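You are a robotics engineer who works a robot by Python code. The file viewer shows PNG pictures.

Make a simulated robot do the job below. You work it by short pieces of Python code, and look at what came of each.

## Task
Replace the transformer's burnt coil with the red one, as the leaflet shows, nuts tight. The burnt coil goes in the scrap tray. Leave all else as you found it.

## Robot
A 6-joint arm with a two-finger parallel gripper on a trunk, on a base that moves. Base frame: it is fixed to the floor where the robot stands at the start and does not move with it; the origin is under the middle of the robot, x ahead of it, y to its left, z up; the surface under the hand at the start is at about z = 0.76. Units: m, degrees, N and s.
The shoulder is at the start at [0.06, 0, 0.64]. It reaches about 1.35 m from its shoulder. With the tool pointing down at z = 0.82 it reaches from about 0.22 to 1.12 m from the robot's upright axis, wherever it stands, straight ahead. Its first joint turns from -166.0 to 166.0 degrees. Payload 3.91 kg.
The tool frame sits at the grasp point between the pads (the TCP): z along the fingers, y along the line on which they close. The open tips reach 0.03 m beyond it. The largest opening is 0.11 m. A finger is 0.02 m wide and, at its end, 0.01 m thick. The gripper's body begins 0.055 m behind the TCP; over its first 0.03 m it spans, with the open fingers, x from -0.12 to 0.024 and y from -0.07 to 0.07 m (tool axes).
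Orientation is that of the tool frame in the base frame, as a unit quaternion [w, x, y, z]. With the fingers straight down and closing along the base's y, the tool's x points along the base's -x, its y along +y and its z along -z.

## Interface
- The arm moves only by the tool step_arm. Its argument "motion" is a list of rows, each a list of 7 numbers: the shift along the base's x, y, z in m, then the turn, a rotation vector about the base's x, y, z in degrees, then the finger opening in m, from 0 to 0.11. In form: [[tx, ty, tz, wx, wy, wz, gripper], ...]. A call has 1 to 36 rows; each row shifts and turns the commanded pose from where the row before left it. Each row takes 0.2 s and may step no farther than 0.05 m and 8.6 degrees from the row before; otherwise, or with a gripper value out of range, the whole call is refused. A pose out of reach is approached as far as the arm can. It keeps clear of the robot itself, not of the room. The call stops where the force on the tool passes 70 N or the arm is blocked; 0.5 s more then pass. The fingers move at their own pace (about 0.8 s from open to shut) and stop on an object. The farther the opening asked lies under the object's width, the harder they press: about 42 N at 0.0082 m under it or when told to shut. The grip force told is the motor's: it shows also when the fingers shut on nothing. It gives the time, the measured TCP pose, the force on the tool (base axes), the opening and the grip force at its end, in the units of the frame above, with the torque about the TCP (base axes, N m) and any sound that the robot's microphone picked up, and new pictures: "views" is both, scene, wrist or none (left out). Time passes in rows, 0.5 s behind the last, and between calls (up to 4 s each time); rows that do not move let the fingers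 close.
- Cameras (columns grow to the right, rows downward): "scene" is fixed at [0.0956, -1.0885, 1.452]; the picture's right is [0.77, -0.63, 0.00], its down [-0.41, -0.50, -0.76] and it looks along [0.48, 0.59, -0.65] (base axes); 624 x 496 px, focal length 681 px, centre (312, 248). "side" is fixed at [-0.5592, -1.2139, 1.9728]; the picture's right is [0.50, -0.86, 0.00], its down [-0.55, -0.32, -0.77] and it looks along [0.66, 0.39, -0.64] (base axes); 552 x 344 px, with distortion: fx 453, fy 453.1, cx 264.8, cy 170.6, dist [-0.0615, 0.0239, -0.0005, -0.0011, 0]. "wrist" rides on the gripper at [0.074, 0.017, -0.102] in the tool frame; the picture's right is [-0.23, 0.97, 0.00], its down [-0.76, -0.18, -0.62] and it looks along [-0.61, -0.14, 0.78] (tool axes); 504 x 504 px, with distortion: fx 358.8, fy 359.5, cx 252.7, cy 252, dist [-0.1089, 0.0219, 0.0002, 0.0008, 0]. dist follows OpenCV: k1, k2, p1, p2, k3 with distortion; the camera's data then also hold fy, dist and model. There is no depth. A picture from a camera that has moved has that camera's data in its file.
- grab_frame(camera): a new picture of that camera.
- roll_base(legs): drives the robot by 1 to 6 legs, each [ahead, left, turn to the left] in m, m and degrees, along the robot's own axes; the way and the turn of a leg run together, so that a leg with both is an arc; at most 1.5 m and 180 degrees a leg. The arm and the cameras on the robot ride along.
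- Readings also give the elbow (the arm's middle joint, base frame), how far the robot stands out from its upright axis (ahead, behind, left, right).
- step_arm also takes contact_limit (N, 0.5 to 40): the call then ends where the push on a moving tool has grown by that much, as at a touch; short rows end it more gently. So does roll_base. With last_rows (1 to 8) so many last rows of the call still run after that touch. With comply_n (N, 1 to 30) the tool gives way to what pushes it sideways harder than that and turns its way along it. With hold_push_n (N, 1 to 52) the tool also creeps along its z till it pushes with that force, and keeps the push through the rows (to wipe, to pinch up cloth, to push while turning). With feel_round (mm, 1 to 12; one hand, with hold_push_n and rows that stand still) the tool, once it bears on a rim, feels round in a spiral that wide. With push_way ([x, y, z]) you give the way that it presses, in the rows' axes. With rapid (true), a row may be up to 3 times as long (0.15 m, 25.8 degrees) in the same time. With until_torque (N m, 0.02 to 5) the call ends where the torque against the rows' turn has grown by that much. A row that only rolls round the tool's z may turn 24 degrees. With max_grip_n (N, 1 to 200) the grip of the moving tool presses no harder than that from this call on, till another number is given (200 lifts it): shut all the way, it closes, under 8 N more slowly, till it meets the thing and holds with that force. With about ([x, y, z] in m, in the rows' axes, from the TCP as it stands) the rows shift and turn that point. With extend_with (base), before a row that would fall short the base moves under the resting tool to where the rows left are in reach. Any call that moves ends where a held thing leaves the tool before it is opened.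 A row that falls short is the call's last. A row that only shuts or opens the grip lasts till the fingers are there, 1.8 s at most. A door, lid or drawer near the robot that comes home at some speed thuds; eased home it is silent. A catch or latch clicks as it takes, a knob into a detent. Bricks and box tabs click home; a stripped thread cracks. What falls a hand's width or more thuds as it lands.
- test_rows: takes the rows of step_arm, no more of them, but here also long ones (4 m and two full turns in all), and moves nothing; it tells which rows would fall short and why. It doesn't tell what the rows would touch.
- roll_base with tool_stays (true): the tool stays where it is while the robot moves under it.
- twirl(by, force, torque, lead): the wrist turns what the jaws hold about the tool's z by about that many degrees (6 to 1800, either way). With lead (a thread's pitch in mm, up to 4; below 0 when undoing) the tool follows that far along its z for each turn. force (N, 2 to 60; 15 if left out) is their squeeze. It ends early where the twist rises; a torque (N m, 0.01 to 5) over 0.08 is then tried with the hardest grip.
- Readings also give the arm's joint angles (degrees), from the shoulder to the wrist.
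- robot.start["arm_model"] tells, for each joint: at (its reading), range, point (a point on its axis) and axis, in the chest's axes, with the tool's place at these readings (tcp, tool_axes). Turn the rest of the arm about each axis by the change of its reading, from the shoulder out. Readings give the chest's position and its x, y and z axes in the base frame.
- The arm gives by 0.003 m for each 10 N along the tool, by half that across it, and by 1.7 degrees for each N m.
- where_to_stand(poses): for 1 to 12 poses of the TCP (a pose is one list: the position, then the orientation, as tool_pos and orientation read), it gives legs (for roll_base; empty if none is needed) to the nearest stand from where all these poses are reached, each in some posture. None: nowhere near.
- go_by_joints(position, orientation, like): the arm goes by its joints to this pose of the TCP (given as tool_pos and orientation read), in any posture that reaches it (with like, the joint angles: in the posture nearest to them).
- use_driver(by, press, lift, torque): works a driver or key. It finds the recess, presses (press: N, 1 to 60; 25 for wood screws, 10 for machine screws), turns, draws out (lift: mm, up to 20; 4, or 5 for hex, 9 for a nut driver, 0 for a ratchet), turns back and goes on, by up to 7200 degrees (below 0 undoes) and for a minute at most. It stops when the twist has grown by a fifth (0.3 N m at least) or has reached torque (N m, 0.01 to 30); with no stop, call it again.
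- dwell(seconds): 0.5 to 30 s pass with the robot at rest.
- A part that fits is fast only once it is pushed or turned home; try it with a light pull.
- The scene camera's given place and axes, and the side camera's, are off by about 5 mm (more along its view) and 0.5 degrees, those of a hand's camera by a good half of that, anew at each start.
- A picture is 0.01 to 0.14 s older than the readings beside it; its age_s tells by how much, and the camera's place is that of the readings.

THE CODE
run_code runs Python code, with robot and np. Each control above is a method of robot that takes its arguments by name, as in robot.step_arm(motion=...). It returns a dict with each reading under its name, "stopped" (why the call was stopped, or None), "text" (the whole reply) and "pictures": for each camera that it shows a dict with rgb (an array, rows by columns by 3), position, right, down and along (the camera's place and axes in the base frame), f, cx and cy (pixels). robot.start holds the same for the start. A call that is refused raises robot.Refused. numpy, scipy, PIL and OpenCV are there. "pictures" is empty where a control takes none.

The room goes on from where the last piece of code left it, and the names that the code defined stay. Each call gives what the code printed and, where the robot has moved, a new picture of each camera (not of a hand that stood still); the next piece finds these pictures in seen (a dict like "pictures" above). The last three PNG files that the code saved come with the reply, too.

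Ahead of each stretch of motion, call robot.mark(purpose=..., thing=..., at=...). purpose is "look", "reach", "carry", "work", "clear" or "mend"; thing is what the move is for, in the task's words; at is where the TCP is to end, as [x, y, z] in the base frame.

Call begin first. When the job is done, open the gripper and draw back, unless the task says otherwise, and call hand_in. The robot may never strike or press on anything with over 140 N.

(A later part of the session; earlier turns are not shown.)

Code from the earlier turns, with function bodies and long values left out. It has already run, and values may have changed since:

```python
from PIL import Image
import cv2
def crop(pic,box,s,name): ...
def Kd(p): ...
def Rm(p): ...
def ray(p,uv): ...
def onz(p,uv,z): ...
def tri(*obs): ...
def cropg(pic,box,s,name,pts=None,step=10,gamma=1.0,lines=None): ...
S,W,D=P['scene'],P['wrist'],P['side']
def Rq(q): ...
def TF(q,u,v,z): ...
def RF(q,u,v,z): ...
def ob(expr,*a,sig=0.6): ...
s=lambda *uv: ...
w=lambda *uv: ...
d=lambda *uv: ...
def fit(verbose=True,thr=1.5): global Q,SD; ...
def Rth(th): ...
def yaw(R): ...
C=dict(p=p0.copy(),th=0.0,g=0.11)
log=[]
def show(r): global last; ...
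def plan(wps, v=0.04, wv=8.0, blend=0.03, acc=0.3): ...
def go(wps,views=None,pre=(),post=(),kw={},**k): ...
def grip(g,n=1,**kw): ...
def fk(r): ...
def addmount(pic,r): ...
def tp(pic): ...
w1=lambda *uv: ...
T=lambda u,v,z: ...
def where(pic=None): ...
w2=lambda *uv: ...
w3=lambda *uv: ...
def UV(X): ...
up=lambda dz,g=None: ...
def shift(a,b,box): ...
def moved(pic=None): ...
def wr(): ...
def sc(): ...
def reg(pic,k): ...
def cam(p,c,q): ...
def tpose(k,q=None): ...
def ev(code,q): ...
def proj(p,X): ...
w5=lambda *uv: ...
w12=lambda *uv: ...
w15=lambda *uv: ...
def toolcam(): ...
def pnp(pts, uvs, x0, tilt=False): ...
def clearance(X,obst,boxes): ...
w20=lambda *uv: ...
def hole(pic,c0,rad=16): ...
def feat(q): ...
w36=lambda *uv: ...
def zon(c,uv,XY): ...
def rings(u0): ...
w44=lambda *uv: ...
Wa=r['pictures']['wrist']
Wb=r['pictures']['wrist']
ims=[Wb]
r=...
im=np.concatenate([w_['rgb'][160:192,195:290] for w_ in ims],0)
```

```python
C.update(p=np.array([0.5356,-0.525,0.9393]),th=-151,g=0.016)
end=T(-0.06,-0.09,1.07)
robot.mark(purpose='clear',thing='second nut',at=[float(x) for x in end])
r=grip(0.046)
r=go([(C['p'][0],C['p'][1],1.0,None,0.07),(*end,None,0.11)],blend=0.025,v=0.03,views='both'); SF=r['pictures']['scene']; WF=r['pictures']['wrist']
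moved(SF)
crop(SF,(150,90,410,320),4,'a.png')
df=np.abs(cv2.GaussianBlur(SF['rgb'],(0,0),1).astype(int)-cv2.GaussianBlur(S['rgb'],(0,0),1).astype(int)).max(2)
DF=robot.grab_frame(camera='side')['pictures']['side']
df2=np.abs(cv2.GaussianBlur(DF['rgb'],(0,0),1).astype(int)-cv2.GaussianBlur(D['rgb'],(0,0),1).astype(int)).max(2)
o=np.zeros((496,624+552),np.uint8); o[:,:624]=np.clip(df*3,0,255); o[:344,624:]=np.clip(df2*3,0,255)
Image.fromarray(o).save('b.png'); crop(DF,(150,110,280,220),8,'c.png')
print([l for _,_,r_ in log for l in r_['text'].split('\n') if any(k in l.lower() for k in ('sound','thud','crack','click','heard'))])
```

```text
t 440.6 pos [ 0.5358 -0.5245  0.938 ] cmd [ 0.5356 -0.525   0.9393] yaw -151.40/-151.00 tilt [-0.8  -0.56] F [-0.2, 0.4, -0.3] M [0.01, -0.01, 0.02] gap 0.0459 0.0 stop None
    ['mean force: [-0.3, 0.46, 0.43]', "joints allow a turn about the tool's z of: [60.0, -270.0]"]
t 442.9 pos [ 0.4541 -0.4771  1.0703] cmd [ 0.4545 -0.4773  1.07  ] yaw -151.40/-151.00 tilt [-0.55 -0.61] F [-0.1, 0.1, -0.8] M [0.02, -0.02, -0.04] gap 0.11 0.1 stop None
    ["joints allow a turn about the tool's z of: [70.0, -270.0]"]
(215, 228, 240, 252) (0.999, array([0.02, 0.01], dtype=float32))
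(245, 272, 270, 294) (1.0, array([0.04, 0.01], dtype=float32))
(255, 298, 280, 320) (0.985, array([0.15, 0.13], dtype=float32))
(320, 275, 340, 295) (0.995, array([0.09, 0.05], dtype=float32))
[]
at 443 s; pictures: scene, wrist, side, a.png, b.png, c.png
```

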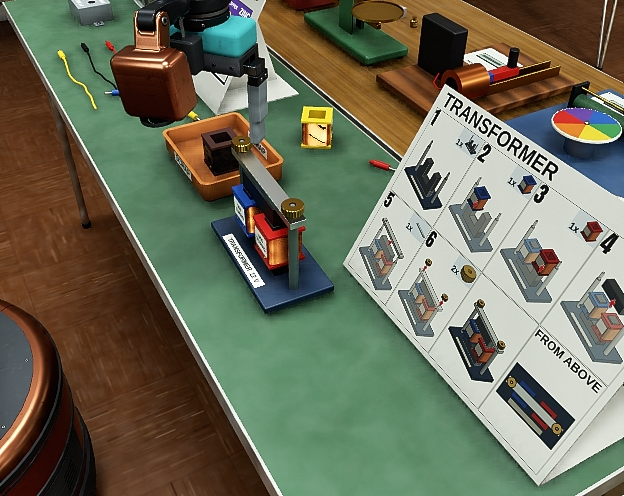

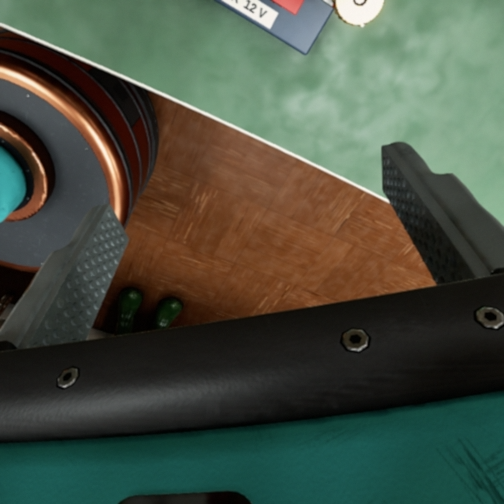

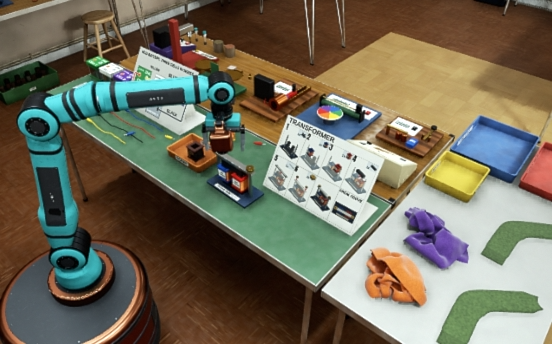

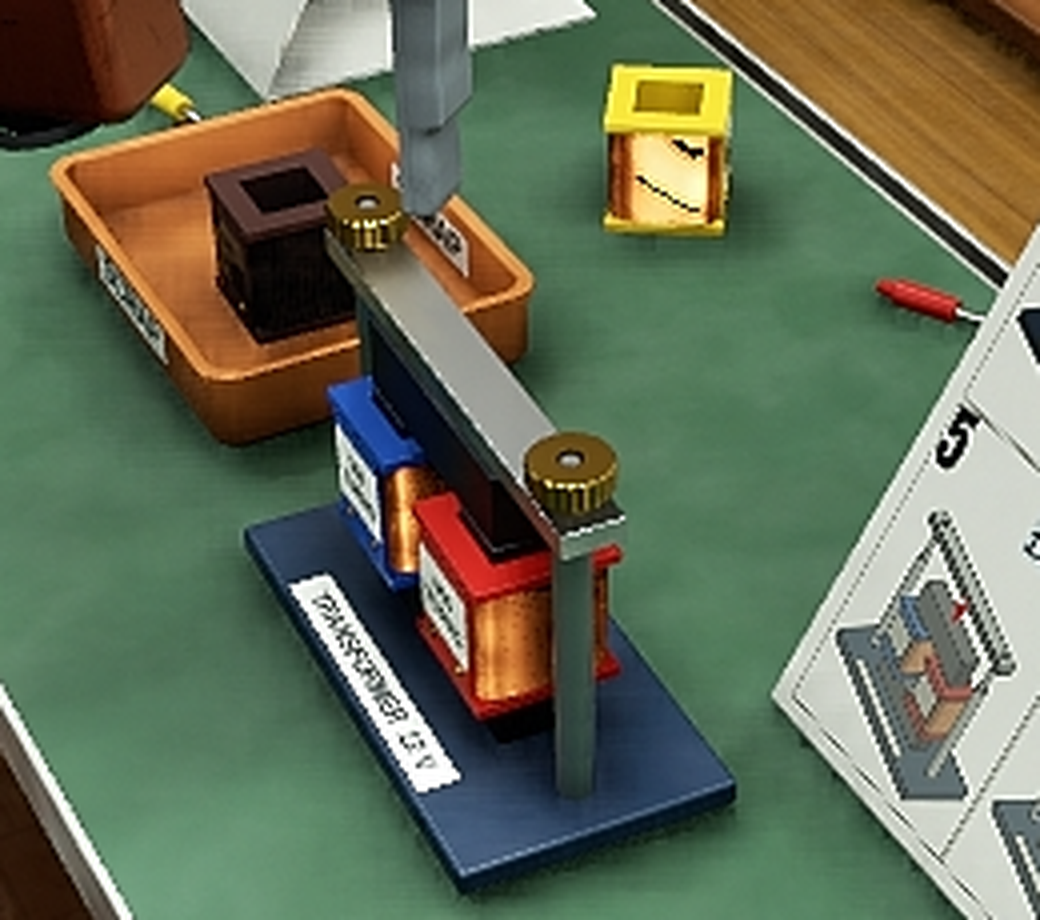

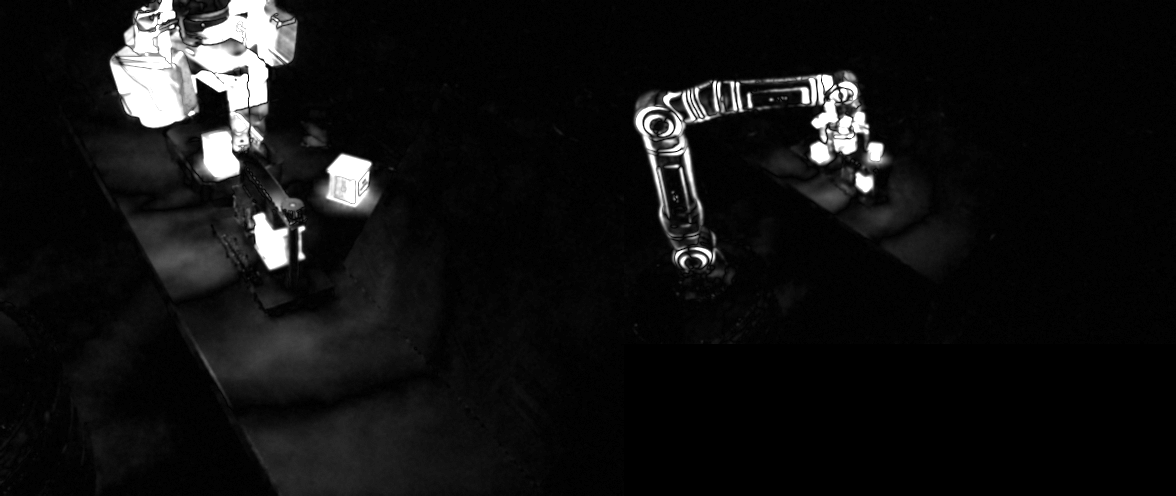

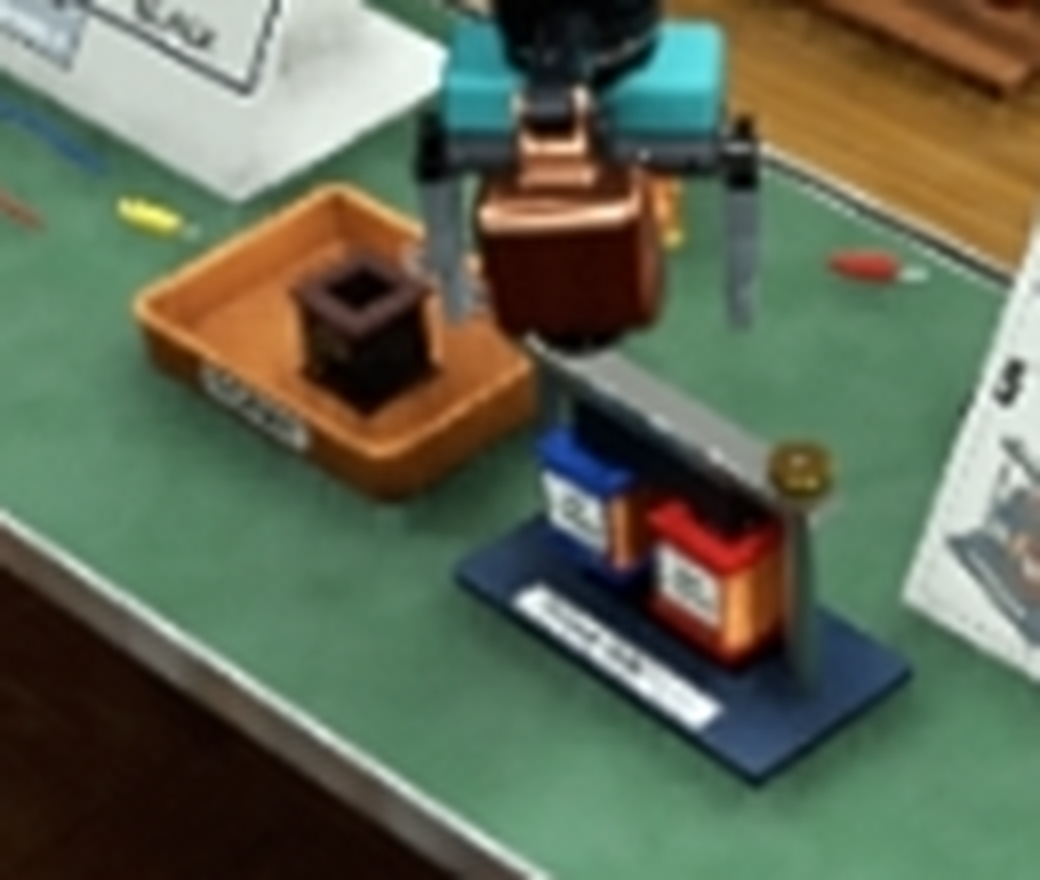

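Request:
hand_in()

```text
Handed in.
```

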